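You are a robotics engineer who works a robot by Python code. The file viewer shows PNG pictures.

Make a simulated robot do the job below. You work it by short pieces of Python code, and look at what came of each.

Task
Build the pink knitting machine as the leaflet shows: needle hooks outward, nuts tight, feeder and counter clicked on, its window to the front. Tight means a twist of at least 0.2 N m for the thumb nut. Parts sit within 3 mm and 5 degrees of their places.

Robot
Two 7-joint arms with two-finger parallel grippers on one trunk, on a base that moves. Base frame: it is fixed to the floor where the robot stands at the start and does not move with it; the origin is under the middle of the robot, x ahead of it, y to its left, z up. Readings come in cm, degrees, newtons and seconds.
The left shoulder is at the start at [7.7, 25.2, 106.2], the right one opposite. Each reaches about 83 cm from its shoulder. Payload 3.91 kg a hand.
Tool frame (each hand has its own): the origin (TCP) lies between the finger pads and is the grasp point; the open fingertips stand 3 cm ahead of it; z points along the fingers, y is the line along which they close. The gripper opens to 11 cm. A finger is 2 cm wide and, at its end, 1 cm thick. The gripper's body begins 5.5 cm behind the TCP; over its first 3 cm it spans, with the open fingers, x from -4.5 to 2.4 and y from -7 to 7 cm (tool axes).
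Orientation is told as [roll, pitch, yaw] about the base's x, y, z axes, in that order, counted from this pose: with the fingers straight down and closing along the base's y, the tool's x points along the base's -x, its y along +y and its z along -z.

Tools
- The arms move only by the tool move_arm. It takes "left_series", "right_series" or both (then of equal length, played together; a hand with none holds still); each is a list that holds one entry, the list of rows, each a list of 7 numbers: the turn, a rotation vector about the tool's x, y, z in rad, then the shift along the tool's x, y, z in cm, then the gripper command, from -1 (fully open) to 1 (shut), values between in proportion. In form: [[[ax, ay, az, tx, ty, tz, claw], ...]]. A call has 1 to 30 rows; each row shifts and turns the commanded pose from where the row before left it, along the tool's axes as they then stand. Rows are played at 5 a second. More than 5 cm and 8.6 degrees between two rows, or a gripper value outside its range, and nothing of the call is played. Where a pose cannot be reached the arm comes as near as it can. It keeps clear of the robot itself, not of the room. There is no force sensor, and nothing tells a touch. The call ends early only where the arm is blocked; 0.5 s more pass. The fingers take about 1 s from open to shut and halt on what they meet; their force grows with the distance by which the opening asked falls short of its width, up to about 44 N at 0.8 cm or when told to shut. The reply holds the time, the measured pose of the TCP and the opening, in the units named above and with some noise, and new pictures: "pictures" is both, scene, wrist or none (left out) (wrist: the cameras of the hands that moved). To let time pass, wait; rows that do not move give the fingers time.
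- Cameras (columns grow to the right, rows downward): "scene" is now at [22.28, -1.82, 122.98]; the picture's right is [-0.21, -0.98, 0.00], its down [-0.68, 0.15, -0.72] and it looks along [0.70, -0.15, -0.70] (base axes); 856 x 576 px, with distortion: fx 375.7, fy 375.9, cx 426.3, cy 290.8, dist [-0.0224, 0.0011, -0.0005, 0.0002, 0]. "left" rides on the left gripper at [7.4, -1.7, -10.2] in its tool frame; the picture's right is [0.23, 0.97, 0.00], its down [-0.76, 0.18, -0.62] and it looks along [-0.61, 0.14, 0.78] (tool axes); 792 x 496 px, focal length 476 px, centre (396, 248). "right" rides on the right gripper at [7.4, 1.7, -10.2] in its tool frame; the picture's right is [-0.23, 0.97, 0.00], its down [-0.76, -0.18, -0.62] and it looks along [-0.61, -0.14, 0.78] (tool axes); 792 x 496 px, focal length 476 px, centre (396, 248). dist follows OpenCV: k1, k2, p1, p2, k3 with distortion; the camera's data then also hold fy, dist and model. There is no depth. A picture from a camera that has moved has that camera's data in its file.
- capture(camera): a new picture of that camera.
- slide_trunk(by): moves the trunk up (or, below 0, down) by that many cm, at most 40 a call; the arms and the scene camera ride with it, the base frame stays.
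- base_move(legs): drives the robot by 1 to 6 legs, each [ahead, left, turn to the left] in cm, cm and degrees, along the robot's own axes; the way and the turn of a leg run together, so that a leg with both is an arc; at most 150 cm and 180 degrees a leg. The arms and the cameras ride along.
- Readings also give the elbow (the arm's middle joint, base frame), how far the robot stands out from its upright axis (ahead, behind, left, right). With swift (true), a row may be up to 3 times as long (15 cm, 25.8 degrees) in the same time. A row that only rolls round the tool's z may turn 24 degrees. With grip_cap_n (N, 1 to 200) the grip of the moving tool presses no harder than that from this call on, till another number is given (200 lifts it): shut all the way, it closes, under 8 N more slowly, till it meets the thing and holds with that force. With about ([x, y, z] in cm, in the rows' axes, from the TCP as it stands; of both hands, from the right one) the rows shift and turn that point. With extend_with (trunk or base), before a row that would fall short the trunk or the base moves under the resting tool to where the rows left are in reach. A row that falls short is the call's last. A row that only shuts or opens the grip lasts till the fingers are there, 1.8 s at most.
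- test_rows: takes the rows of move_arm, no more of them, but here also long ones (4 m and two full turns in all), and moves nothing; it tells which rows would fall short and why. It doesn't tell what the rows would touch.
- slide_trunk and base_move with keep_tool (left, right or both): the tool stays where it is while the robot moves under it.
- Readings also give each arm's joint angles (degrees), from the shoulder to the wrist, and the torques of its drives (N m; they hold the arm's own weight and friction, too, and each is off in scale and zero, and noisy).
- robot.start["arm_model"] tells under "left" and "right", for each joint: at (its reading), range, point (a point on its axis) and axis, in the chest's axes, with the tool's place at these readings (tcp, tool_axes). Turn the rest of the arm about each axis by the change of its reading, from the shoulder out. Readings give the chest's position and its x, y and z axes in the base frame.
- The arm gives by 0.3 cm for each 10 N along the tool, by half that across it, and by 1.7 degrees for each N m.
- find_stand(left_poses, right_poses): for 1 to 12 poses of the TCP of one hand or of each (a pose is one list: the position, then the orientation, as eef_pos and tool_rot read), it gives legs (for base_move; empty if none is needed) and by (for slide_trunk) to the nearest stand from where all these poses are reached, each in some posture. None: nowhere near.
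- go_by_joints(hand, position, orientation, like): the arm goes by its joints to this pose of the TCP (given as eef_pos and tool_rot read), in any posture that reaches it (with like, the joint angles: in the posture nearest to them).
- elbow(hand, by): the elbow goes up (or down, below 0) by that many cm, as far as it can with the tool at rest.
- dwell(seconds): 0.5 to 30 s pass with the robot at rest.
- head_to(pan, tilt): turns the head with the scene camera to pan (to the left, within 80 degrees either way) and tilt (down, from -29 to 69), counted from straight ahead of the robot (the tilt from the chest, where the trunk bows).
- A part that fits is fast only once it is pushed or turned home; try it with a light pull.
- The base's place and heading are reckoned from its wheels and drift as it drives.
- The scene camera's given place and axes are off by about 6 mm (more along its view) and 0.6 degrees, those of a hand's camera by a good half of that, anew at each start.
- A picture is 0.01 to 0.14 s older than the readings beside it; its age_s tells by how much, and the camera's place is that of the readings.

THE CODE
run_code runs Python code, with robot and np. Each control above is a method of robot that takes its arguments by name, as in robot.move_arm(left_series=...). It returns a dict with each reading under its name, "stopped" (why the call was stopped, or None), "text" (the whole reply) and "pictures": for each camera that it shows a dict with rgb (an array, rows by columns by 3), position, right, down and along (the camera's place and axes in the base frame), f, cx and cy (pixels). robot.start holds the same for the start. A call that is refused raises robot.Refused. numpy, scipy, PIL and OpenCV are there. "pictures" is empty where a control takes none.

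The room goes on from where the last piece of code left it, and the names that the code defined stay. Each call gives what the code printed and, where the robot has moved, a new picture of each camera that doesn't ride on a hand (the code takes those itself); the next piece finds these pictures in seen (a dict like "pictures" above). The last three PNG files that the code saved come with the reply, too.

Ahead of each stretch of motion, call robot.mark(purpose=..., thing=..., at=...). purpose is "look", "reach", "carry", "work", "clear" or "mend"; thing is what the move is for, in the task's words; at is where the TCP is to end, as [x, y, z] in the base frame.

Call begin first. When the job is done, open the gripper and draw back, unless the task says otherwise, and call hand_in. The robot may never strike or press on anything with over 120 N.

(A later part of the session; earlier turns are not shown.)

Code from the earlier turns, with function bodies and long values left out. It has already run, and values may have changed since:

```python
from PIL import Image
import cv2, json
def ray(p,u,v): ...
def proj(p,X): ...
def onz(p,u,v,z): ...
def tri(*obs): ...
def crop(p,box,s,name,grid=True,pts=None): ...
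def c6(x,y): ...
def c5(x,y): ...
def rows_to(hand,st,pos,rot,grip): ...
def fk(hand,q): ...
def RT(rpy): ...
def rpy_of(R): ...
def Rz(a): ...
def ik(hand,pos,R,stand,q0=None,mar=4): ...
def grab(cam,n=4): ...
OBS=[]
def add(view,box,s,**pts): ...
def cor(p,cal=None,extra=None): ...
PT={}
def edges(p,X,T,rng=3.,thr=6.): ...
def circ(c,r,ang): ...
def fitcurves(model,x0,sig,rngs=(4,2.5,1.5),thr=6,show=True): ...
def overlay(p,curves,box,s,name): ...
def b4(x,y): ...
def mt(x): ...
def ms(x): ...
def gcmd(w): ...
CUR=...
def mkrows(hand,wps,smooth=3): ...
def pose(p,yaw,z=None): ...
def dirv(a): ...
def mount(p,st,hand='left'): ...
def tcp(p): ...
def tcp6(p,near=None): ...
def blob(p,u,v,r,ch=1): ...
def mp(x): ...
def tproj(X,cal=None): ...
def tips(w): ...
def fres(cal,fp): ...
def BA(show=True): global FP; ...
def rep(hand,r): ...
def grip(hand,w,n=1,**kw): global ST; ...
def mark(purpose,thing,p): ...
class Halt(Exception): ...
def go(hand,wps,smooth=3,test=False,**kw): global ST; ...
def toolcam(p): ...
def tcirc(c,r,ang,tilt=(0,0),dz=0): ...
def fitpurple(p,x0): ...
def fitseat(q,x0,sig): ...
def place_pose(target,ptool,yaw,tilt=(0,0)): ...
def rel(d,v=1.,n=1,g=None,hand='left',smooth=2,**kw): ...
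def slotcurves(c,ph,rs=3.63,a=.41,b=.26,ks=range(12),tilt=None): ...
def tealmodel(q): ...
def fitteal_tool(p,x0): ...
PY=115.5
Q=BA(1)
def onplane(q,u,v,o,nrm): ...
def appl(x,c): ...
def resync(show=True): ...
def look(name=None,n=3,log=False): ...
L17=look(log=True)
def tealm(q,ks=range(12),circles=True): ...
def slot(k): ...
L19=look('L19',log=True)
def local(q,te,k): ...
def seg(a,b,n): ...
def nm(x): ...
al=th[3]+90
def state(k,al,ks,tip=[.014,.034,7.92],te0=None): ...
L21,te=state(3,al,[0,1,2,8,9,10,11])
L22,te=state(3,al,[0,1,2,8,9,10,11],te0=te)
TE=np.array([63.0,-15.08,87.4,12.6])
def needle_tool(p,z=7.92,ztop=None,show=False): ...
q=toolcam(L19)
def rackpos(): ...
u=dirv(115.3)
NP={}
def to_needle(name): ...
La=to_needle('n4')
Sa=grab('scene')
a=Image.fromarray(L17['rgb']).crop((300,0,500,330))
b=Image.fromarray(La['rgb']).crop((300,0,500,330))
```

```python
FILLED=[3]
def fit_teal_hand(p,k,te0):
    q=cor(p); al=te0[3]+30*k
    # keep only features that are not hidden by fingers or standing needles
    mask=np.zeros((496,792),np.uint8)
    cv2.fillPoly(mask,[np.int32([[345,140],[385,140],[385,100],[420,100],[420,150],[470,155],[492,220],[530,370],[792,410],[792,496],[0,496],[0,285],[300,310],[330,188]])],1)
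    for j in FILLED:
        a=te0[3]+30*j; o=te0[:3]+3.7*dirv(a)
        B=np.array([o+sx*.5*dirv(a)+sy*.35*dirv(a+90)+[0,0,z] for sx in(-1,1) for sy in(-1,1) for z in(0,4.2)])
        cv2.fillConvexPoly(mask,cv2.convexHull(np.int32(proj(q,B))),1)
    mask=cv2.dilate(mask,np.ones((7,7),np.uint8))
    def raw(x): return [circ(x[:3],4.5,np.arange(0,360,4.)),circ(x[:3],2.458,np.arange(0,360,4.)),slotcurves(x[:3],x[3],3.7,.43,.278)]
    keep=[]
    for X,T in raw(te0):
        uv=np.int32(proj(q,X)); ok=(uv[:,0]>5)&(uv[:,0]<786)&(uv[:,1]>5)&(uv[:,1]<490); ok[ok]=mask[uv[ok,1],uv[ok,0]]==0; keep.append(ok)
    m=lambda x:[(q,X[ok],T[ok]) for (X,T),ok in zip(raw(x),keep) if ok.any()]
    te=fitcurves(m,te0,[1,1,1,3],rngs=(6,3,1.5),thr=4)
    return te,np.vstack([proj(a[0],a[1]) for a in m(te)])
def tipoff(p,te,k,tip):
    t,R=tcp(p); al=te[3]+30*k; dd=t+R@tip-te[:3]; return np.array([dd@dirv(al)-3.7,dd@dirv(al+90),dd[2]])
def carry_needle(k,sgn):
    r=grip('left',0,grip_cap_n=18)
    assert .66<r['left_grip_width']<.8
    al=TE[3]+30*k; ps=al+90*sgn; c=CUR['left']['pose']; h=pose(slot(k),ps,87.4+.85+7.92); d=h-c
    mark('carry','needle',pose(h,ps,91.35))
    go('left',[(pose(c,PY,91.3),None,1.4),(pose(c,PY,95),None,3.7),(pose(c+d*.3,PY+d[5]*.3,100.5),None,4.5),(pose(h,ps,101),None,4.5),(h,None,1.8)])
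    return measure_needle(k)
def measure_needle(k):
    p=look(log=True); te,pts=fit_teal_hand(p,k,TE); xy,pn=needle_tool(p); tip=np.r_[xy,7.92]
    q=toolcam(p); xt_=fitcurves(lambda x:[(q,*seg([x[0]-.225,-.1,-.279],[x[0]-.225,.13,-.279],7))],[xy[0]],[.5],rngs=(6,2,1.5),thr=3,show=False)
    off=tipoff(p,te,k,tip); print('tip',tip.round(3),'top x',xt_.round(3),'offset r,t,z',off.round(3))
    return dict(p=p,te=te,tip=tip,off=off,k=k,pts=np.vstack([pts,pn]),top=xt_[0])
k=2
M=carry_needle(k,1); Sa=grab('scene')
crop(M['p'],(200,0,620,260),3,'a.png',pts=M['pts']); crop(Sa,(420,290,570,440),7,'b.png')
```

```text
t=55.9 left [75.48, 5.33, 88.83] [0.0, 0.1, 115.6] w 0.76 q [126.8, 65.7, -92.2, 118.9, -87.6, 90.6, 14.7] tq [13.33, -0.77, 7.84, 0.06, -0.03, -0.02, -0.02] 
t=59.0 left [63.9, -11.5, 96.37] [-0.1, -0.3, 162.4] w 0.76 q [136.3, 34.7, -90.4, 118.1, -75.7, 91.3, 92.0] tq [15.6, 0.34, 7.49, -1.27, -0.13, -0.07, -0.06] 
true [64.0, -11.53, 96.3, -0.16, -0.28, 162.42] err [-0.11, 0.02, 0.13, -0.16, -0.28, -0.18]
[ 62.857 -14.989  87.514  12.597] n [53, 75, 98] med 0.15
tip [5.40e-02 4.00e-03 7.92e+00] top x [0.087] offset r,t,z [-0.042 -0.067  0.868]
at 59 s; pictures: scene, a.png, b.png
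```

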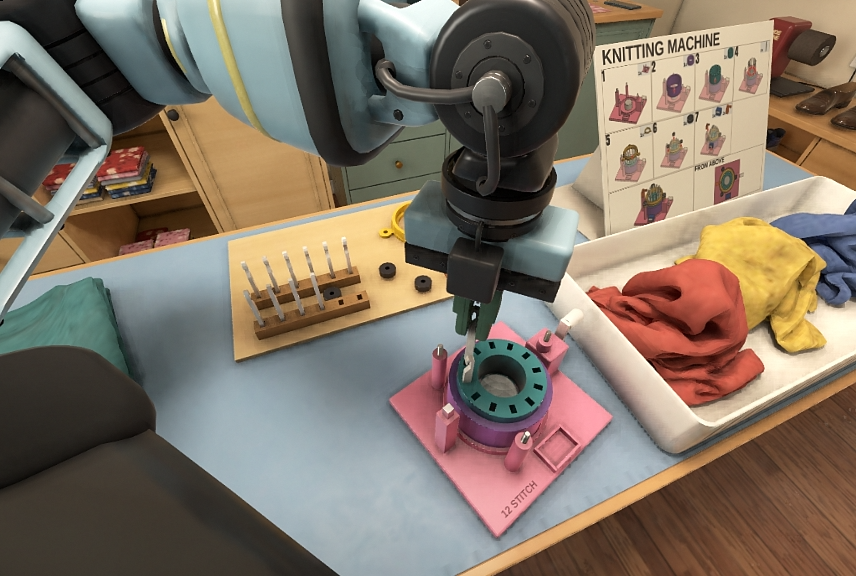

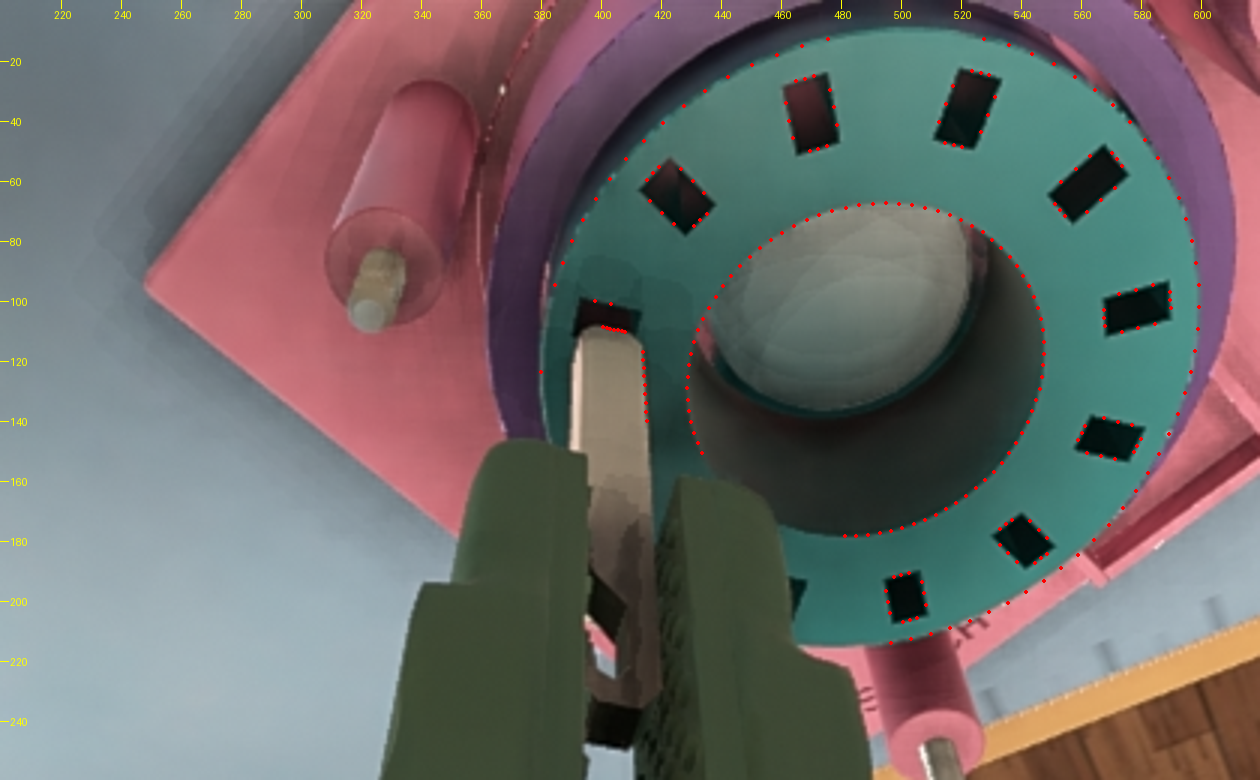

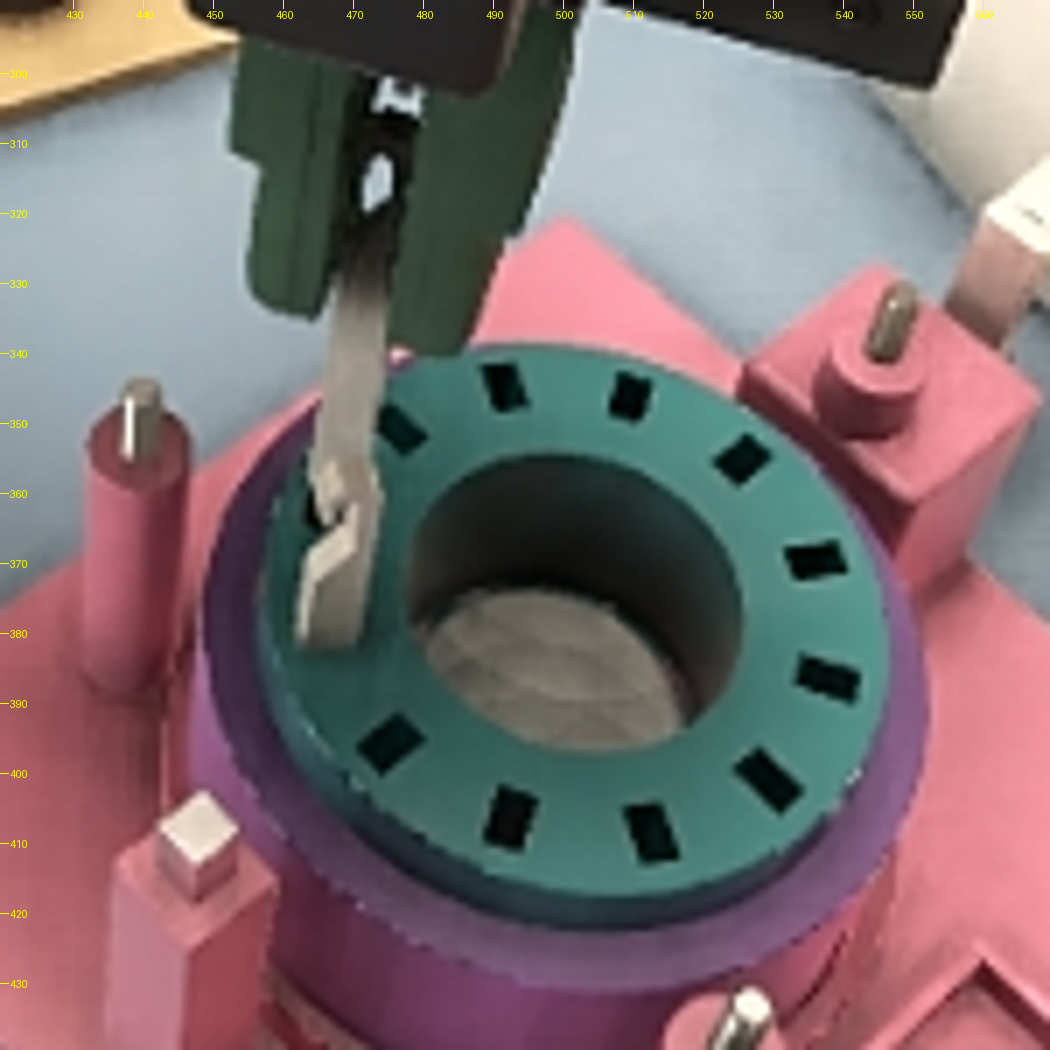

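```python
def insert_needle(M,sgn):
    global TE
    k=M['k']; off=M['off'].copy(); dx=np.clip(M['top']-M['tip'][0],-.06,.06)
    dz=.5*dx/.33; off[1]+=sgn*.4*dz; off[2]-=dz
    al=M['te'][3]+30*k; d=-off[0]*dirv(al)-off[1]*dirv(al+90); c=CUR['left']['pose']; h=off[2]
    f=lambda z:c+np.r_[d+[0,0,z],0,0,0]
    go('left',[(f(-(h-.35)),None,.6),(f(-(h+.45)),None,.4),(f(-(h+3.5)),None,1.1),(f(-(h+4.02)),None,.55)],smooth=2)
    p=look(); te,pts=fit_teal_hand(p,k,M['te']); o=tipoff(p,te,k,M['tip']+[0,0,dz])
    q=toolcam(p); xt_=fitcurves(lambda x:[(q,*seg([x[0]-.225,-.1,-.279],[x[0]-.225,.13,-.279],7))],[M['top']],[.5],rngs=(6,2,1.5),thr=3,show=False)
    print('seated r,t,z',o.round(3),'top x',xt_.round(3)); TE[3]=te[3]
    return p,o,xt_[0]
p,o,xt_=insert_needle(M,1)
crop(p,(300,60,520,280),4,'a.png')
```

```text
t=60.9 left [63.99, -11.48, 91.49] [-0.1, -0.3, 162.4] w 0.76 q [131.4, 35.0, -93.6, 120.0, -82.1, 87.8, 93.0] tq [15.52, 0.47, 7.42, -0.94, -0.09, 0.01, -0.06] 
true [64.1, -11.52, 91.48, 0.0, -0.2, 162.45] err [0.03, -0.02, 0.14, 0.0, -0.2, -0.15]
[ 63.001 -15.059  87.521  12.889] n [52, 56, 92] med 0.13
seated r,t,z [ 4.000e-03 -3.400e-02 -4.014e+00] top x [0.079]
at 61 s; pictures: scene, a.png
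```

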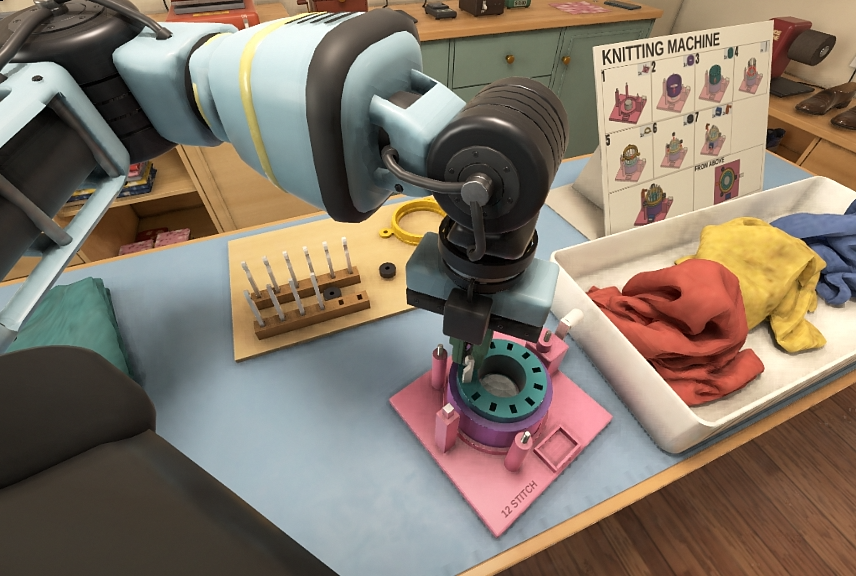

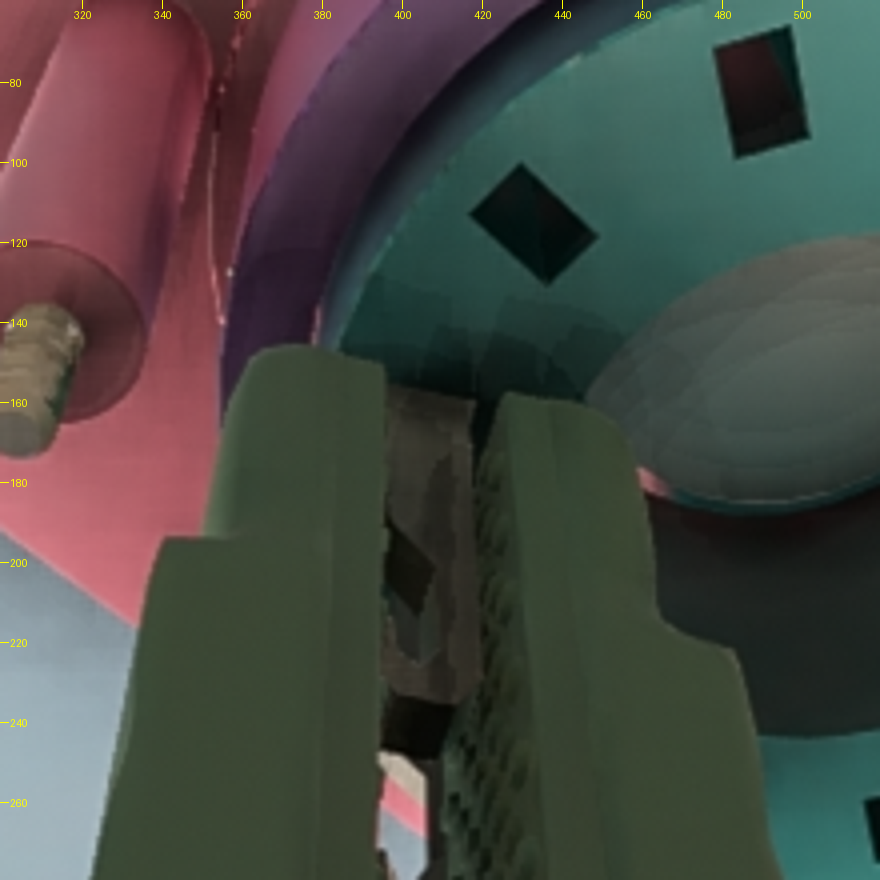

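```python
TEMPL={1:L17['rgb'][185:256,385:425]}
def check_between(p,sgn):
    g=lambda a:cv2.Canny(cv2.GaussianBlur(a,(3,3),0),15,40).astype(np.float32)
    G=lambda a:cv2.GaussianBlur(g(np.ascontiguousarray(a)),(5,5),0)
    s=cv2.matchTemplate(G(p['rgb'][165:276,372:438]),G(TEMPL[sgn]),cv2.TM_CCOEFF_NORMED); _,v,_,loc=cv2.minMaxLoc(s)
    d=(loc[0]-13,loc[1]-20); print('needle match',round(v,2),d); return v,d
print(check_between(La,1))
SREF={}
def scene_check():
    s=grab('scene',2); q=cor(s)
    x=fitcurves(lambda x:[(q,*circ([x[0],x[1],86.1],5.404,np.arange(110,290,3.))),(q,*circ([x[0],x[1],87.45],4.5,np.arange(0,360,4.)))],SREF.get('c',[62.85,-15.1]),[1,1],rngs=(2.5,1.5),show=False)
    e,nn,ok=edges(q,*circ([x[0],x[1],87.45],4.5,np.arange(0,360,4.)),1.5); good=(ok&(np.linalg.norm(e-proj(q,circ([x[0],x[1],87.45],4.5,np.arange(0,360,4.))[0]),axis=1)<.7)).mean()
    print('machine in scene',x.round(2),round(good,2)); SREF.setdefault('c',x)
    assert good>.3 and np.linalg.norm(x-SREF['c'])<.2,'machine moved?'
    return s
SHOT=[]
def cycle(prev,name,k,sgn):
    FILLED.append(prev) if prev not in FILLED else None
    mark('clear','needle',CUR['left']['pose']+[0,0,5,0,0,0])
    grip('left',1.6)
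    p=to_needle(name); SHOT.append(p['rgb'][60:280,340:480]); globals()['La']=p
    v,d=check_between(p,sgn); assert v>.35 and abs(d[0])<9 and abs(d[1])<13,'needle not where expected'
    scene_check()
    return finish(k,sgn)
def finish(k,sgn):
    global M
    M=carry_needle(k,sgn); SHOT.append(M['p']['rgb'][60:280,340:480])
    assert abs(M['off'][0])<.25 and abs(M['off'][1])<.2 and .5<M['off'][2]<1.2 and abs(M['top']-M['tip'][0])<.15,'check offset'
    p,o,xt_=insert_needle(M,sgn); SHOT.append(p['rgb'][60:280,340:480])
    assert abs(o[2]+4)<.17 and abs(xt_-M['top'])<.1,'check seat'
def sheet():
    if SHOT: a=np.hstack(SHOT[-9:]); Image.fromarray(a).resize((int(a.shape[1]*1.5),int(a.shape[0]*1.5)),Image.BICUBIC).save('a.png'); SHOT.clear()
try:
    cycle(2,'n3',1,1)
    cycle(1,'n2',0,1)
finally: sheet()
```

```text
needle match 0.73 (-4, -3)
(0.7269160151481628, (-4, -3))
t=61.5 left [63.99, -11.48, 91.57] [-0.1, -0.3, 162.4] w 1.59 q [131.3, 35.0, -93.6, 120.0, -82.2, 87.7, 93.0] tq [16.29, -0.41, 7.69, -0.52, -0.03, 0.0, -0.01] 
t=64.6 left [74.42, 7.6, 88.77] [0.0, -0.3, 115.5] w 2.15 q [124.2, 70.1, -90.7, 122.0, -88.4, 91.1, 13.5] tq [12.45, -0.73, 7.8, 0.29, -0.08, -0.07, 0.01] 
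true [74.44, 7.54, 88.63, -0.0, -0.24, 115.6] err [-0.01, 0.03, -0.07, -0.0, -0.24, 0.1]
needle match 0.84 (-1, -2)
machine in scene [ 62.79 -15.1 ] 0.88
t=65.8 left [74.41, 7.58, 88.78] [0.0, -0.3, 115.5] w 0.76 q [124.2, 70.1, -90.6, 122.1, -88.5, 91.1, 13.5] tq [12.21, -0.27, 7.69, 0.17, -0.04, -0.01, -0.03] 
t=69.0 left [65.59, -12.48, 96.31] [-0.1, -0.3, 133.0] w 0.76 q [135.8, 33.5, -89.9, 114.2, -76.4, 92.5, 60.0] tq [16.4, 0.27, 7.72, -1.08, -0.08, -0.04, -0.06] 
true [65.59, -12.61, 96.06, -0.09, -0.1, 132.94] err [-0.12, -0.05, -0.11, -0.09, -0.1, 0.05]
[ 62.905 -15.065  87.389  12.812] n [63, 72, 96] med 0.16
tip [7.00e-02 1.00e-03 7.92e+00] top x [0.065] offset r,t,z [-0.051 -0.081  0.752]
t=70.9 left [65.54, -12.44, 91.43] [-0.1, -0.2, 133.0] w 0.76 q [131.7, 33.9, -93.5, 116.0, -81.9, 88.3, 60.7] tq [16.88, 0.13, 7.72, -0.54, -0.02, 0.02, 0.01] 
true [65.74, -12.59, 91.35, -0.04, -0.09, 132.96] err [0.05, -0.13, -0.04, -0.04, -0.09, 0.07]
[ 63.036 -15.117  87.357  12.813] n [51, 52, 94] med 0.12
seated r,t,z [ 0.005 -0.045 -3.919] top x [0.051]
t=71.5 left [65.68, -12.37, 91.56] [-0.1, -0.2, 133.0] w 1.55 q [131.7, 34.0, -93.5, 116.1, -82.0, 88.3, 60.7] tq [16.41, -0.65, 7.97, -0.95, -0.02, 0.04, -0.02] 
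t=74.6 left [73.34, 9.96, 88.78] [0.1, 0.0, 115.7] w 2.17 q [125.3, 75.0, -91.4, 125.4, -88.2, 91.1, 12.1] tq [11.34, -0.06, 7.6, 0.42, -0.08, -0.08, -0.02] 
true [73.25, 9.83, 88.79, 0.08, -0.05, 115.67] err [-0.08, -0.03, 0.09, 0.08, -0.05, 0.17]
needle match 0.82 (0, 0)
machine in scene [ 62.84 -15.1 ] 0.88
t=75.8 left [73.33, 9.95, 88.8] [0.0, 0.0, 115.7] w 0.76 q [125.3, 75.0, -91.3, 125.4, -88.2, 91.1, 12.1] tq [11.04, -0.55, 7.56, 0.18, -0.04, -0.03, -0.02] 
t=79.2 left [66.65, -14.26, 96.23] [0.2, -0.1, 102.6] w 0.76 q [133.9, 30.8, -88.9, 109.8, -77.8, 93.4, 28.0] tq [17.08, 0.31, 8.0, -0.76, -0.09, -0.05, 0.01] 
true [66.71, -14.24, 96.08, 0.07, -0.25, 102.62] err [0.1, 0.02, -0.09, 0.07, -0.25, -0.19]
[ 63.03  -14.968  87.38   12.772] n [56, 74, 96] med 0.15
tip [0.037 0.027 7.92 ] top x [0.046] offset r,t,z [ 0.013 -0.109  0.784]
t=81.1 left [66.38, -14.11, 91.66] [0.2, -0.2, 102.6] w 0.76 q [129.2, 31.2, -92.4, 111.7, -83.3, 89.2, 28.9] tq [17.73, 0.44, 8.08, -0.27, -0.02, -0.03, -0.01] 
true [66.49, -14.27, 91.39, 0.06, -0.3, 102.61] err [-0.08, -0.11, 0.01, 0.06, -0.3, -0.21]
[ 62.898 -15.081  87.389  12.832] n [51, 57, 91] med 0.14
seated r,t,z [-0.053 -0.006 -3.932] top x [0.014]
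at 81 s; pictures: scene, a.png
```

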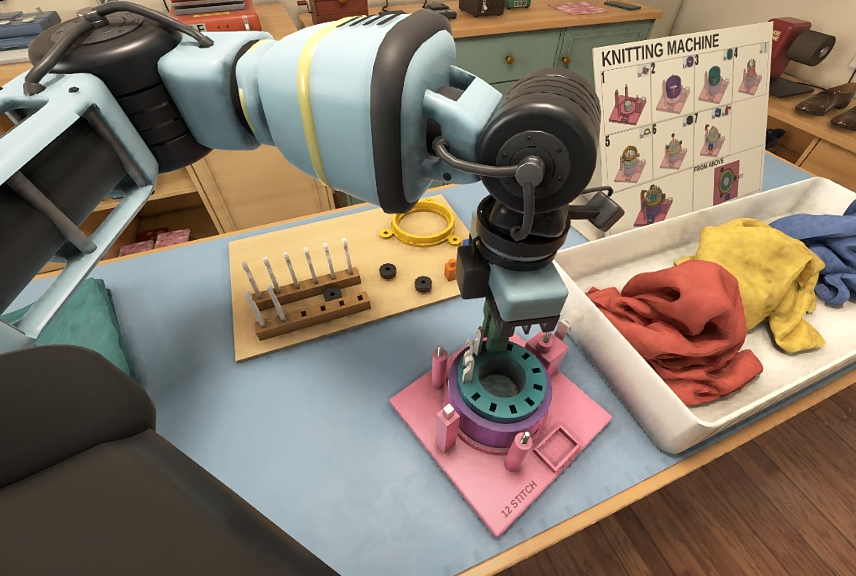

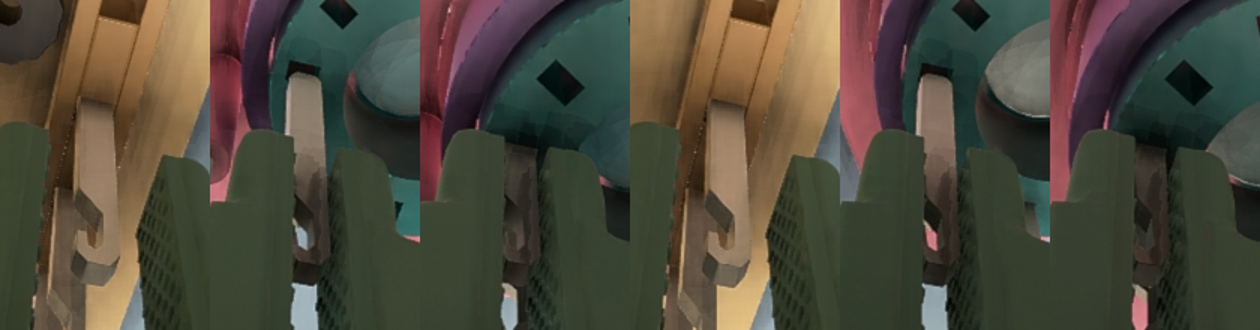

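```python
try:
    cycle(0,'n1',-1,1)
    cycle(-1,'n0',-2,1)
finally: sheet()
```

```text
t=81.7 left [66.38, -14.1, 91.66] [0.2, -0.2, 102.6] w 1.55 q [129.2, 31.3, -92.4, 111.7, -83.3, 89.2, 28.9] tq [17.27, 0.02, 8.09, -0.5, -0.05, -0.01, -0.02] 
t=85.3 left [72.21, 12.23, 88.87] [0.2, -0.2, 115.6] w 2.24 q [124.3, 79.9, -89.3, 128.3, -87.8, 92.1, 10.1] tq [9.77, -0.82, 7.48, -0.04, 0.0, -0.02, -0.01] 
true [72.14, 12.11, 88.75, 0.22, -0.23, 115.68] err [-0.08, -0.11, 0.05, 0.22, -0.23, 0.18]
needle match 0.8 (1, 0)
machine in scene [ 62.82 -15.1 ] 0.84
t=86.9 left [72.22, 12.23, 88.87] [0.2, -0.2, 115.6] w 0.78 q [124.3, 79.9, -89.3, 128.3, -87.8, 92.1, 10.1] tq [9.81, -0.22, 7.28, 0.12, -0.04, -0.02, -0.02] 
t=90.6 left [66.45, -16.25, 96.29] [0.0, -0.2, 72.7] w 0.78 q [134.1, 27.4, -88.1, 106.4, -77.8, 94.1, -1.7] tq [17.63, 0.72, 8.13, -0.88, -0.13, -0.13, -0.04] 
true [66.41, -16.3, 96.18, 0.16, -0.2, 72.82] err [-0.13, -0.13, 0.01, 0.16, -0.2, -0.01]
[ 62.812 -15.033  87.423  12.899] n [60, 70, 84] med 0.16
tip [0.033 0.026 7.92 ] top x [0.024] offset r,t,z [ 0.061 -0.16   0.837]
t=92.4 left [66.42, -15.98, 91.64] [0.0, -0.2, 72.8] w 0.78 q [129.5, 28.3, -90.8, 108.7, -83.0, 90.6, -0.9] tq [16.93, 0.57, 7.22, 0.0, 0.04, -0.03, 0.02] 
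true [66.61, -15.96, 91.39, 0.02, -0.09, 72.77] err [0.09, 0.03, 0.09, 0.02, -0.09, -0.06]
[ 63.021 -15.019  87.359  15.795] n [51, 61, 84] med 0.16
seated r,t,z [-0.016 -0.055 -3.873] top x [0.022]
t=93.4 left [66.29, -15.86, 91.51] [0.0, -0.2, 72.7] w 1.75 q [129.5, 28.4, -90.8, 108.9, -83.2, 90.5, -0.8] tq [17.9, 0.24, 8.16, -0.55, -0.02, -0.01, -0.02] 
t=97.0 left [71.05, 14.48, 88.94] [0.2, 0.0, 115.2] w 2.16 q [123.5, 85.2, -88.5, 131.3, -87.8, 92.1, 7.4] tq [7.97, 0.37, 6.9, 0.28, -0.1, -0.09, 0.01] 
true [71.05, 14.5, 88.73, 0.17, -0.06, 115.32] err [-0.06, -0.06, 0.03, 0.17, -0.06, -0.18]
needle match 0.74 (-2, -3)
machine in scene [ 62.85 -15.1 ] 0.87
t=98.2 left [71.05, 14.48, 88.92] [0.1, 0.1, 115.2] w 0.73 q [123.5, 85.3, -88.5, 131.3, -87.9, 92.0, 7.4] tq [8.32, -0.23, 7.04, 0.28, 0.05, -0.01, -0.01] 
t=101.9 left [65.58, -17.69, 96.34] [0.2, 0.0, 45.8] w 0.73 q [131.9, 24.5, -85.4, 105.0, -79.2, 96.0, -26.9] tq [18.03, -0.08, 8.25, -0.75, -0.03, -0.08, -0.02] 
true [65.64, -17.86, 96.13, 0.12, -0.06, 45.72] err [-0.02, -0.2, -0.04, 0.12, -0.06, -0.08]
[ 62.97  -15.135  87.392  15.754] n [51, 71, 72] med 0.14
tip [0.067 0.024 7.92 ] top x [0.097] offset r,t,z [ 0.072 -0.152  0.819]
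t=103.8 left [65.49, -17.36, 91.45] [0.1, 0.0, 45.7] w 0.73 q [127.3, 25.5, -88.2, 107.4, -84.5, 92.5, -26.3] tq [16.47, 0.36, 7.22, -0.24, 0.1, -0.02, -0.04] 
true [65.61, -17.46, 91.47, 0.0, -0.06, 45.67] err [-0.09, 0.06, 0.09, 0.0, -0.06, -0.12]
[ 62.871 -15.     87.466  17.308] n [47, 60, 68] med 0.15
seated r,t,z [-0.048 -0.01  -3.964] top x [0.092]
at 104 s; pictures: scene, a.png
```

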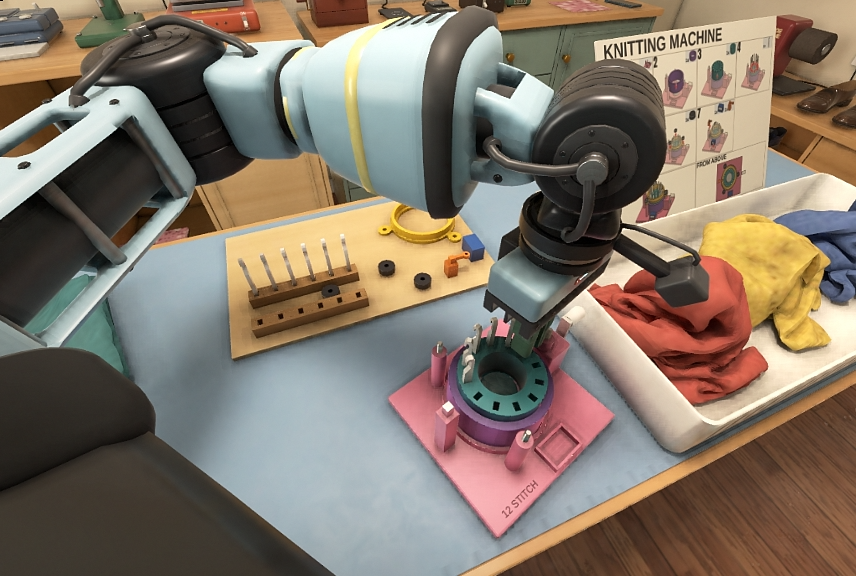

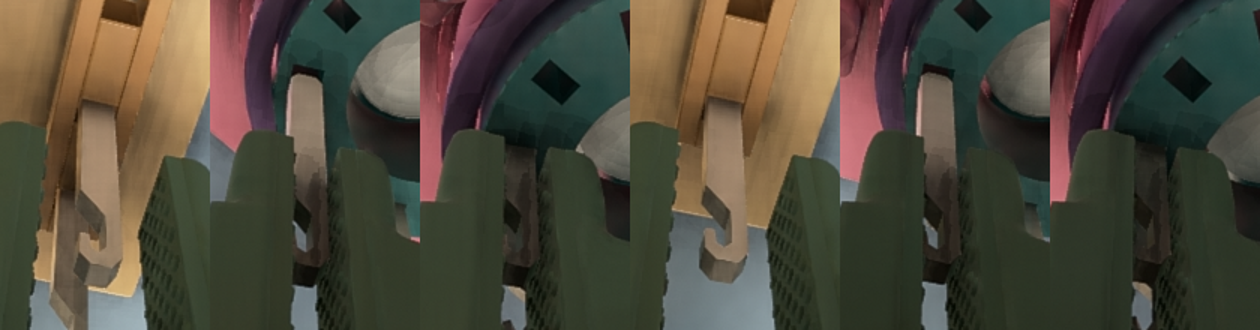

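```python
PH=12.4; TE[:2]=[62.965,-15.02]
def nominal(k,tip,R,z):
    s=TE[:3]+3.7*dirv(PH+30*k); p=s-R@tip; return np.r_[p[:2],z]
c=CUR['left']['pose']; p=look(); t,R=tcp(p)
nm_=nominal(-2,M['tip'],R,c[2]); print(nm_-c[:3])
mark('work','needle',nm_)
go('left',[(np.r_[nm_+[0,0,.03],c[3],c[4],PH-60+90],None,.2)],smooth=2)
p=look(); te,pts=fit_teal_hand(p,-2,np.r_[M['te'][:3],PH]); print(tipoff(p,te,-2,M['tip'])); TE[3]=te[3]
def insert_needle(M,sgn):
    k=M['k']; off=M['off'].copy(); dx=np.clip(M['top']-M['tip'][0],-.06,.06)
    dz=.5*dx/.33; off[1]+=sgn*.4*dz; off[2]-=dz
    al=M['te'][3]+30*k; d=-off[0]*dirv(al)-off[1]*dirv(al+90); c=CUR['left']['pose']; h=off[2]
    dn=nominal(k,M['tip'],tcp(M['p'])[1],c[2])-c[:3]; print('d',d.round(2),'nominal',dn.round(2))
    f=lambda w,z:c+np.r_[(1-w)*d*.85+w*dn+[0,0,z],0,0,0]
    go('left',[(f(0,-(h-.35)),None,.6),(f(0,-(h+.45)),None,.4),(f(.8,-(h+3.5)),None,1.1),(f(.8,-(h+4.03)),None,.55)],smooth=2)
    p=look(); te,pts=fit_teal_hand(p,k,M['te']); o=tipoff(p,te,k,M['tip']+[0,0,dz])
    q=toolcam(p); xt_=fitcurves(lambda x:[(q,*seg([x[0]-.225,-.1,-.279],[x[0]-.225,.13,-.279],7))],[M['top']],[.5],rngs=(6,2,1.5),thr=3,show=False)
    print('seated r,t,z',o.round(3),'top x',xt_.round(3)); TE[3]=te[3]
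    return p,o,xt_[0]
FILLED.append(-2)
mark('clear','needle',CUR['left']['pose']+[0,0,5,0,0,0])
grip('left',1.6)
La=to_needle('f5'); Sa=scene_check()
crop(La,(300,0,500,330),3,'a.png'); crop(Sa,(420,290,570,440),7,'b.png')
```

```text
true [65.61, -17.46, 91.47, 0.0, -0.06, 45.67] err [-0.09, 0.06, 0.09, 0.0, -0.06, -0.12]
[-0.17565926 -0.2132473   0.        ]
t=104.8 left [65.39, -17.7, 91.61] [0.2, 0.1, 42.4] w 0.73 q [129.2, 25.2, -89.2, 107.2, -83.0, 91.7, -29.5] tq [16.31, -0.51, 7.41, 0.15, 0.03, -0.4, 0.0] 
true [65.39, -17.73, 91.43, 0.14, 0.17, 42.35] err [-0.13, 0.0, 0.03, 0.14, 0.17, -0.05]
[ 62.74  -15.148  87.422  15.49 ] n [43, 58, 67] med 0.15
[-0.05271842 -0.07022698 -3.90979463]
t=105.3 left [65.41, -17.89, 91.49] [0.2, 0.1, 42.4] w 1.56 q [129.0, 25.0, -89.4, 107.2, -83.2, 91.5, -29.4] tq [18.34, -0.02, 8.4, -0.66, 0.05, 0.07, -0.07] 
t=109.3 left [81.27, 5.2, 88.91] [0.0, -0.4, 115.5] w 2.16 q [125.9, 61.6, -91.9, 105.4, -87.9, 91.1, 5.2] tq [15.04, -0.15, 8.09, 0.26, -0.03, -0.06, -0.07] 
true [81.3, 5.03, 88.67, 0.02, -0.32, 115.44] err [-0.14, -0.03, -0.03, 0.02, -0.32, -0.06]
machine in scene [ 62.74 -15.13] 0.88
at 109 s; pictures: scene, a.png, b.png
```

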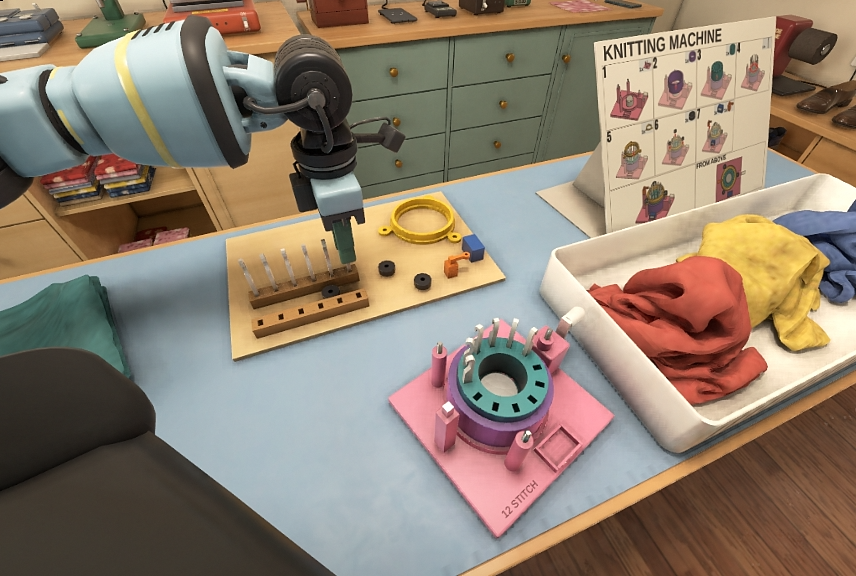

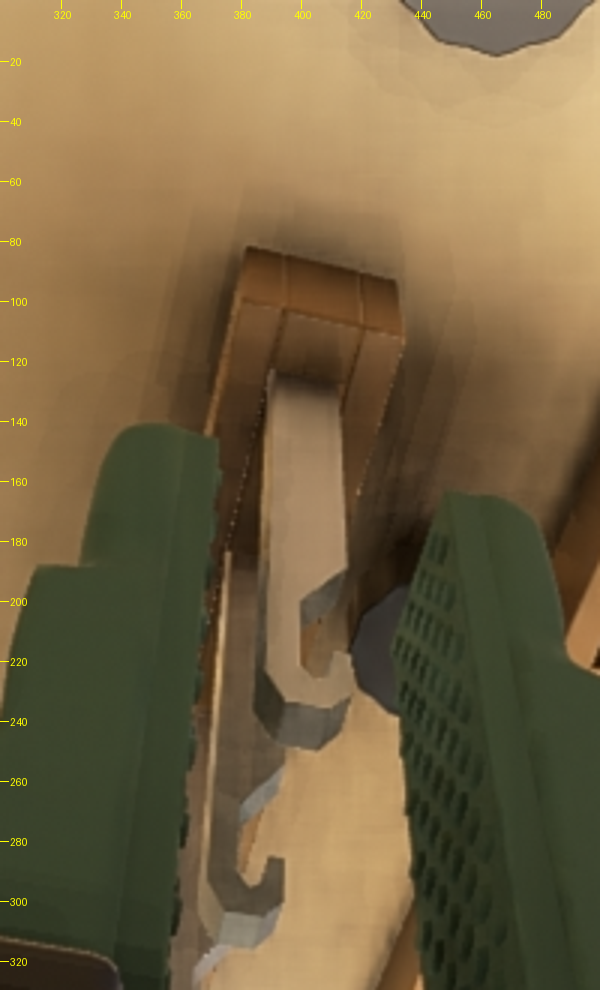

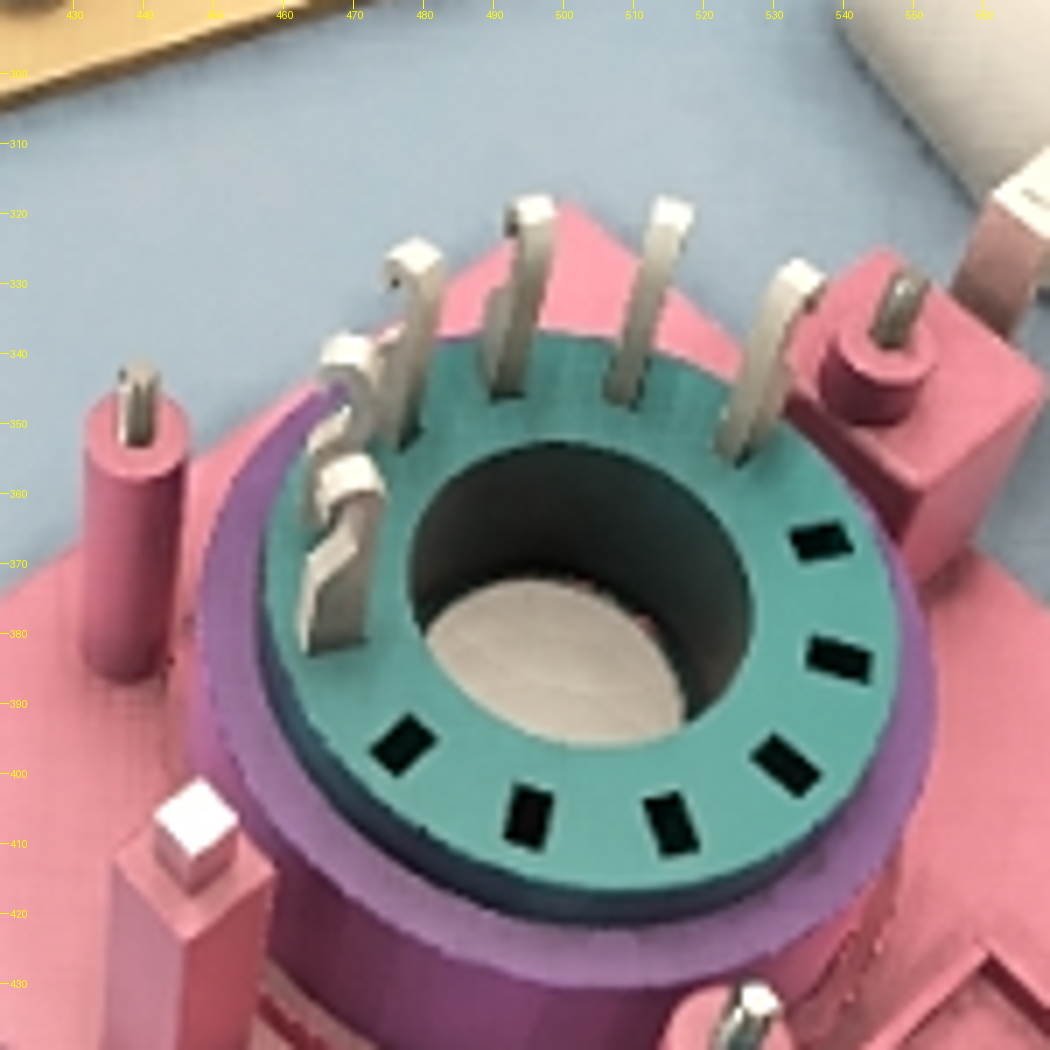

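```python
TEMPL[-1]=La['rgb'][185:256,385:425].copy()
_sc=scene_check
def scene_check():
    s=_sc(); q=cor(s); ks=[j for j in range(12) if j not in [f%12 for f in FILLED]]
    x=fitcurves(lambda x:[(q,*circ([x[0],x[1],87.45],4.5,np.arange(110,300,4.))),(q,*circ([x[0],x[1],87.45],2.458,np.arange(-90,100,4.))),(q,*slotcurves([x[0],x[1],87.45],x[2],3.7,.43,.278,ks=ks))],[*SREF['c'],TE[3]],[1,1,4],rngs=(2,1.5,1.5),show=False)
    print('teal in scene',x.round(2)); 
    if abs(x[2]-TE[3])<3: TE[3]=x[2]
    return s
scene_check()
try:
    finish(4,-1)
    cycle(4,'f4',5,-1)
finally: sheet()
```

```text
machine in scene [ 62.74 -15.13] 0.88
teal in scene [ 62.73 -15.14  15.39]
t=110.5 left [81.26, 5.21, 88.91] [0.0, -0.4, 115.5] w 0.77 q [125.9, 61.6, -91.9, 105.4, -87.9, 91.1, 5.2] tq [15.12, -0.49, 8.36, 0.1, -0.01, -0.03, -0.02] 
t=114.4 left [60.06, -12.51, 96.21] [0.1, -0.1, 45.6] w 0.77 q [131.8, 30.6, -83.2, 122.0, -76.7, 95.6, -15.8] tq [15.3, 0.37, 7.33, -0.88, -0.1, -0.09, 0.0] 
true [60.24, -12.49, 96.03, 0.14, -0.15, 45.6] err [-0.09, -0.07, -0.14, 0.14, -0.15, 0.21]
[ 62.942 -15.119  87.341  15.441] n [15, 85, 33] med 0.12
tip [1.00e-01 2.00e-03 7.92e+00] top x [0.077] offset r,t,z [0.089 0.106 0.772]
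d [ 0.15  0.02 -0.  ] nominal [0.21 0.18 0.  ]
t=116.2 left [60.34, -12.13, 91.52] [0.1, -0.1, 45.6] w 0.77 q [126.8, 31.3, -86.7, 123.8, -83.6, 92.6, -15.7] tq [15.05, 0.51, 6.85, -0.14, 0.1, -0.03, 0.01] 
true [60.34, -12.36, 91.41, 0.05, -0.14, 45.62] err [-0.19, -0.09, 0.08, 0.05, -0.14, 0.24]
[ 62.896 -15.082  87.436  14.518] n [29, 74, 43] med 0.17
seated r,t,z [ 0.039  0.    -3.91 ] top x [0.076]
t=116.7 left [60.4, -12.23, 91.53] [0.1, -0.1, 45.6] w 1.55 q [126.7, 31.3, -86.8, 123.8, -83.7, 92.6, -15.6] tq [15.56, 0.27, 7.53, -0.44, -0.01, -0.03, -0.02] 
t=120.4 left [80.17, 7.38, 88.78] [0.1, 0.0, 115.6] w 2.12 q [123.5, 66.3, -89.4, 109.4, -88.8, 91.6, 4.7] tq [14.15, 0.29, 8.33, 0.5, -0.08, -0.07, 0.01] 
true [80.21, 7.43, 88.56, 0.01, -0.08, 115.56] err [-0.12, 0.02, -0.14, 0.01, -0.08, 0.06]
needle match 0.69 (0, 1)
machine in scene [ 62.83 -15.11] 0.83
teal in scene [ 62.83 -15.11  14.49]
t=121.6 left [80.19, 7.39, 88.8] [0.0, 0.0, 115.5] w 0.74 q [123.5, 66.3, -89.4, 109.4, -88.8, 91.6, 4.7] tq [13.78, -0.25, 8.12, -0.06, 0.06, -0.02, -0.06] 
t=125.3 left [59.36, -13.89, 96.18] [0.0, -0.3, 74.6] w 0.74 q [132.6, 27.6, -84.8, 120.4, -76.9, 94.1, 14.3] tq [16.28, 0.28, 7.62, -1.4, 0.03, -0.01, -0.01] 
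true [59.44, -14.01, 96.17, -0.06, -0.29, 74.5] err [0.04, 0.02, -0.0, -0.06, -0.29, 0.01]
[ 62.954 -15.089  87.585  14.408] n [18, 83, 19] med 0.12
tip [0.041 0.027 7.92 ] top x [0.032] offset r,t,z [-0.004 -0.092  0.661]
d [-0.03 -0.08  0.  ] nominal [0.06 0.12 0.  ]
t=127.9 left [59.3, -13.92, 91.63] [0.0, -0.3, 74.6] w 0.74 q [128.4, 27.8, -88.4, 122.2, -83.0, 91.1, 15.1] tq [16.18, -0.25, 7.59, -0.61, -0.11, 0.05, -0.02] 
true [59.43, -14.02, 91.47, -0.14, -0.2, 74.53] err [-0.01, -0.08, 0.0, -0.14, -0.2, 0.04]
[ 62.964 -15.111  87.439  13.045] n [24, 70, 29] med 0.18
seated r,t,z [ 4.000e-03  1.000e-03 -3.876e+00] top x [0.01]
at 128 s; pictures: scene, a.png
```

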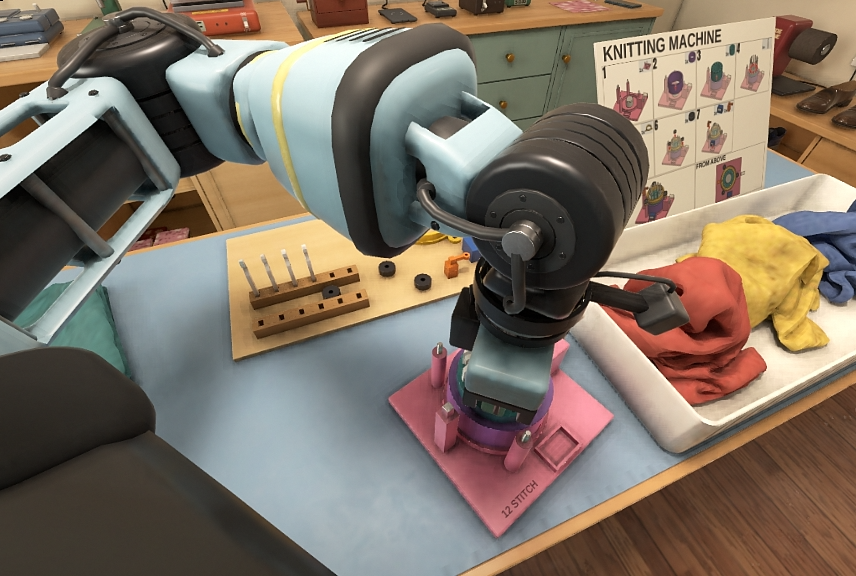

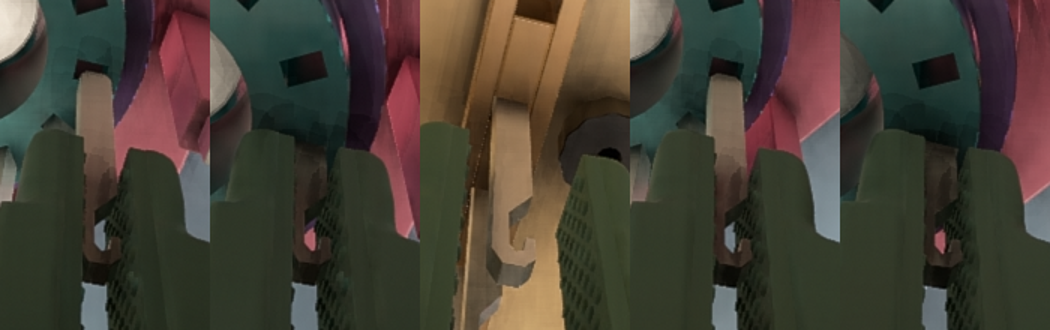

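```python
def fit_teal_hand(p,k,te0,seated=None):
    q=cor(p); te0=np.array(te0,float)
    if seated is None: seated=tcp(p)[0][2]<93
    mask=np.zeros((496,792),np.uint8); vt=145 if seated else 109
    cv2.fillPoly(mask,[np.int32([[348,143],[387,143],[387,vt-1],[418,vt+4],[418,153],[468,158],[492,220],[530,370],[792,410],[792,496],[0,496],[0,285],[300,310],[330,188]])],1)
    for j in FILLED:
        a=te0[3]+30*j; o=te0[:3]+3.7*dirv(a)
        B=np.array([o+sx*.45*dirv(a)+sy*.3*dirv(a+90)+[0,0,z] for sx in(-1,1) for sy in(-1,1) for z in(0,4.2)])
        cv2.fillConvexPoly(mask,cv2.convexHull(np.int32(proj(q,B))),1)
    mask=cv2.dilate(mask,np.ones((5,5),np.uint8))
    def raw(x): return [circ(x[:3],4.5,np.arange(0,360,3.)),circ(x[:3],2.458,np.arange(0,360,4.)),slotcurves(x[:3],x[3],3.7,.43,.278)]
    te=te0.copy()
    for rg in((5,3),(2,1.5)):
        keep=[]
        for X,T in raw(te):
            uv=np.int32(proj(q,X)); ok=(uv[:,0]>5)&(uv[:,0]<786)&(uv[:,1]>5)&(uv[:,1]<490); ok[ok]=mask[uv[ok,1],uv[ok,0]]==0; keep.append(ok)
        m=lambda x:[(q,X[ok],T[ok]) for (X,T),ok in zip(raw(x),keep) if ok.any()]
        te=fitcurves(m,te,[.5,.5,.3,1.],rngs=rg,thr=4,show=rg[0]==2)
    return te,np.vstack([proj(a[0],a[1]) for a in m(te)])
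try:
    cycle(5,'f3',6,-1)
    cycle(6,'f2',7,-1)
finally: sheet()
crop(M['p'],(180,0,520,260),3,'b.png',pts=M['pts'])
```

```text
t=128.5 left [59.34, -13.93, 91.58] [0.0, -0.3, 74.6] w 1.62 q [128.3, 27.8, -88.5, 122.2, -83.1, 91.0, 15.1] tq [15.9, 0.32, 7.7, -0.45, -0.04, -0.03, -0.02] 
t=132.2 left [79.05, 9.87, 88.81] [0.2, 0.0, 115.3] w 2.21 q [124.5, 70.8, -90.2, 112.8, -88.3, 91.6, 3.4] tq [12.76, 0.09, 8.1, 0.21, -0.06, -0.08, 0.0] 
true [79.14, 9.75, 88.61, 0.19, -0.07, 115.28] err [-0.08, -0.01, -0.09, 0.19, -0.07, -0.22]
needle match 0.64 (1, -1)
machine in scene [ 62.82 -15.11] 0.8
teal in scene [ 62.8  -15.09  13.23]
t=133.1 left [79.07, 9.87, 88.8] [0.2, 0.1, 115.3] w 0.77 q [124.5, 70.8, -90.2, 112.9, -88.3, 91.6, 3.4] tq [12.92, -0.31, 7.92, 0.42, 0.02, -0.02, -0.01] 
t=137.0 left [59.21, -15.69, 96.17] [0.0, -0.1, 103.3] w 0.69 q [135.3, 24.6, -86.9, 117.0, -75.6, 92.2, 42.3] tq [16.12, 0.21, 7.73, -1.43, 0.0, 0.01, -0.01] 
true [59.23, -15.86, 96.08, 0.05, -0.21, 103.33] err [-0.13, 0.0, -0.09, 0.05, -0.21, 0.1]
[ 62.826 -15.065  87.421  13.199] n [29, 88, 31] med 0.17
tip [0.083 0.016 7.92 ] top x [0.078] offset r,t,z [0.005 0.01  0.737]
d [ 0.    0.01 -0.  ] nominal [-0.    0.11  0.  ]
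t=138.9 left [59.42, -15.76, 91.54] [0.0, -0.1, 103.3] w 0.69 q [131.9, 24.7, -91.5, 118.8, -81.2, 88.1, 43.1] tq [16.07, -0.14, 7.5, -1.03, 0.02, -0.02, -0.04] 
true [59.42, -15.96, 91.32, 0.06, -0.1, 103.28] err [0.06, -0.18, -0.07, 0.06, -0.1, 0.06]
[ 63.015 -15.148  87.385   9.981] n [39, 72, 27] med 0.16
seated r,t,z [ 2.000e-03  2.450e-01 -3.973e+00] top x [0.076]
t=139.4 left [59.42, -15.76, 91.54] [0.0, -0.1, 103.3] w 1.63 q [131.9, 24.7, -91.5, 118.8, -81.2, 88.0, 43.2] tq [16.33, 0.43, 7.89, -0.65, -0.05, 0.0, -0.01] 
t=143.1 left [77.89, 12.22, 88.77] [0.1, -0.1, 115.7] w 2.25 q [123.5, 75.3, -89.6, 116.1, -88.7, 91.6, 2.4] tq [11.93, 0.06, 8.03, 0.5, -0.09, -0.07, -0.01] 
true [77.87, 12.1, 88.74, 0.12, -0.08, 115.67] err [-0.23, -0.0, 0.04, 0.12, -0.08, 0.17]
needle match 0.62 (-1, -1)
machine in scene [ 62.81 -15.1 ] 0.81
teal in scene [ 62.79 -15.09  13.26]
t=144.8 left [77.91, 12.23, 88.78] [0.1, -0.1, 115.7] w 0.77 q [123.5, 75.3, -89.6, 116.1, -88.8, 91.6, 2.4] tq [11.59, -0.19, 7.93, 0.3, 0.05, -0.03, -0.03] 
t=148.5 left [59.91, -17.34, 96.23] [-0.1, -0.1, 130.1] w 0.77 q [134.0, 22.6, -87.4, 113.5, -76.9, 92.3, 67.5] tq [16.88, 0.91, 7.97, -0.96, -0.08, -0.06, -0.02] 
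true [60.09, -17.25, 96.09, -0.11, -0.16, 130.01] err [-0.04, 0.15, -0.08, -0.11, -0.16, 0.03]
[ 62.99  -14.945  87.466  13.156] n [31, 82, 30] med 0.17
tip [1.13e-01 4.00e-03 7.92e+00] top x [0.114] offset r,t,z [-0.019 -0.211  0.701]
Traceback (most recent call last):
  File "code53", line 23, in <module>
    cycle(6,'f2',7,-1)
    ~~~~~^^^^^^^^^^^^^
  File "code49", line 25, in cycle
    return finish(k,sgn)
  File "code49", line 29, in finish
    assert abs(M['off'][0])<.25 and abs(M['off'][1])<.2 and .5<M['off'][2]<1.2 and abs(M['top']-M['tip'][0])<.15,'check offset'
           ^^^^^^^^^^^^^^^^^^^^^^^^^^^^^^^^^^^^^^^^^^^^^^^^^^^^^^^^^^^^^^^^^^^^^^^^^^^^^^^^^^^^^^^^^^^^^^^^^^^^^
AssertionError: check offset
at 149 s; pictures: scene, a.png
```

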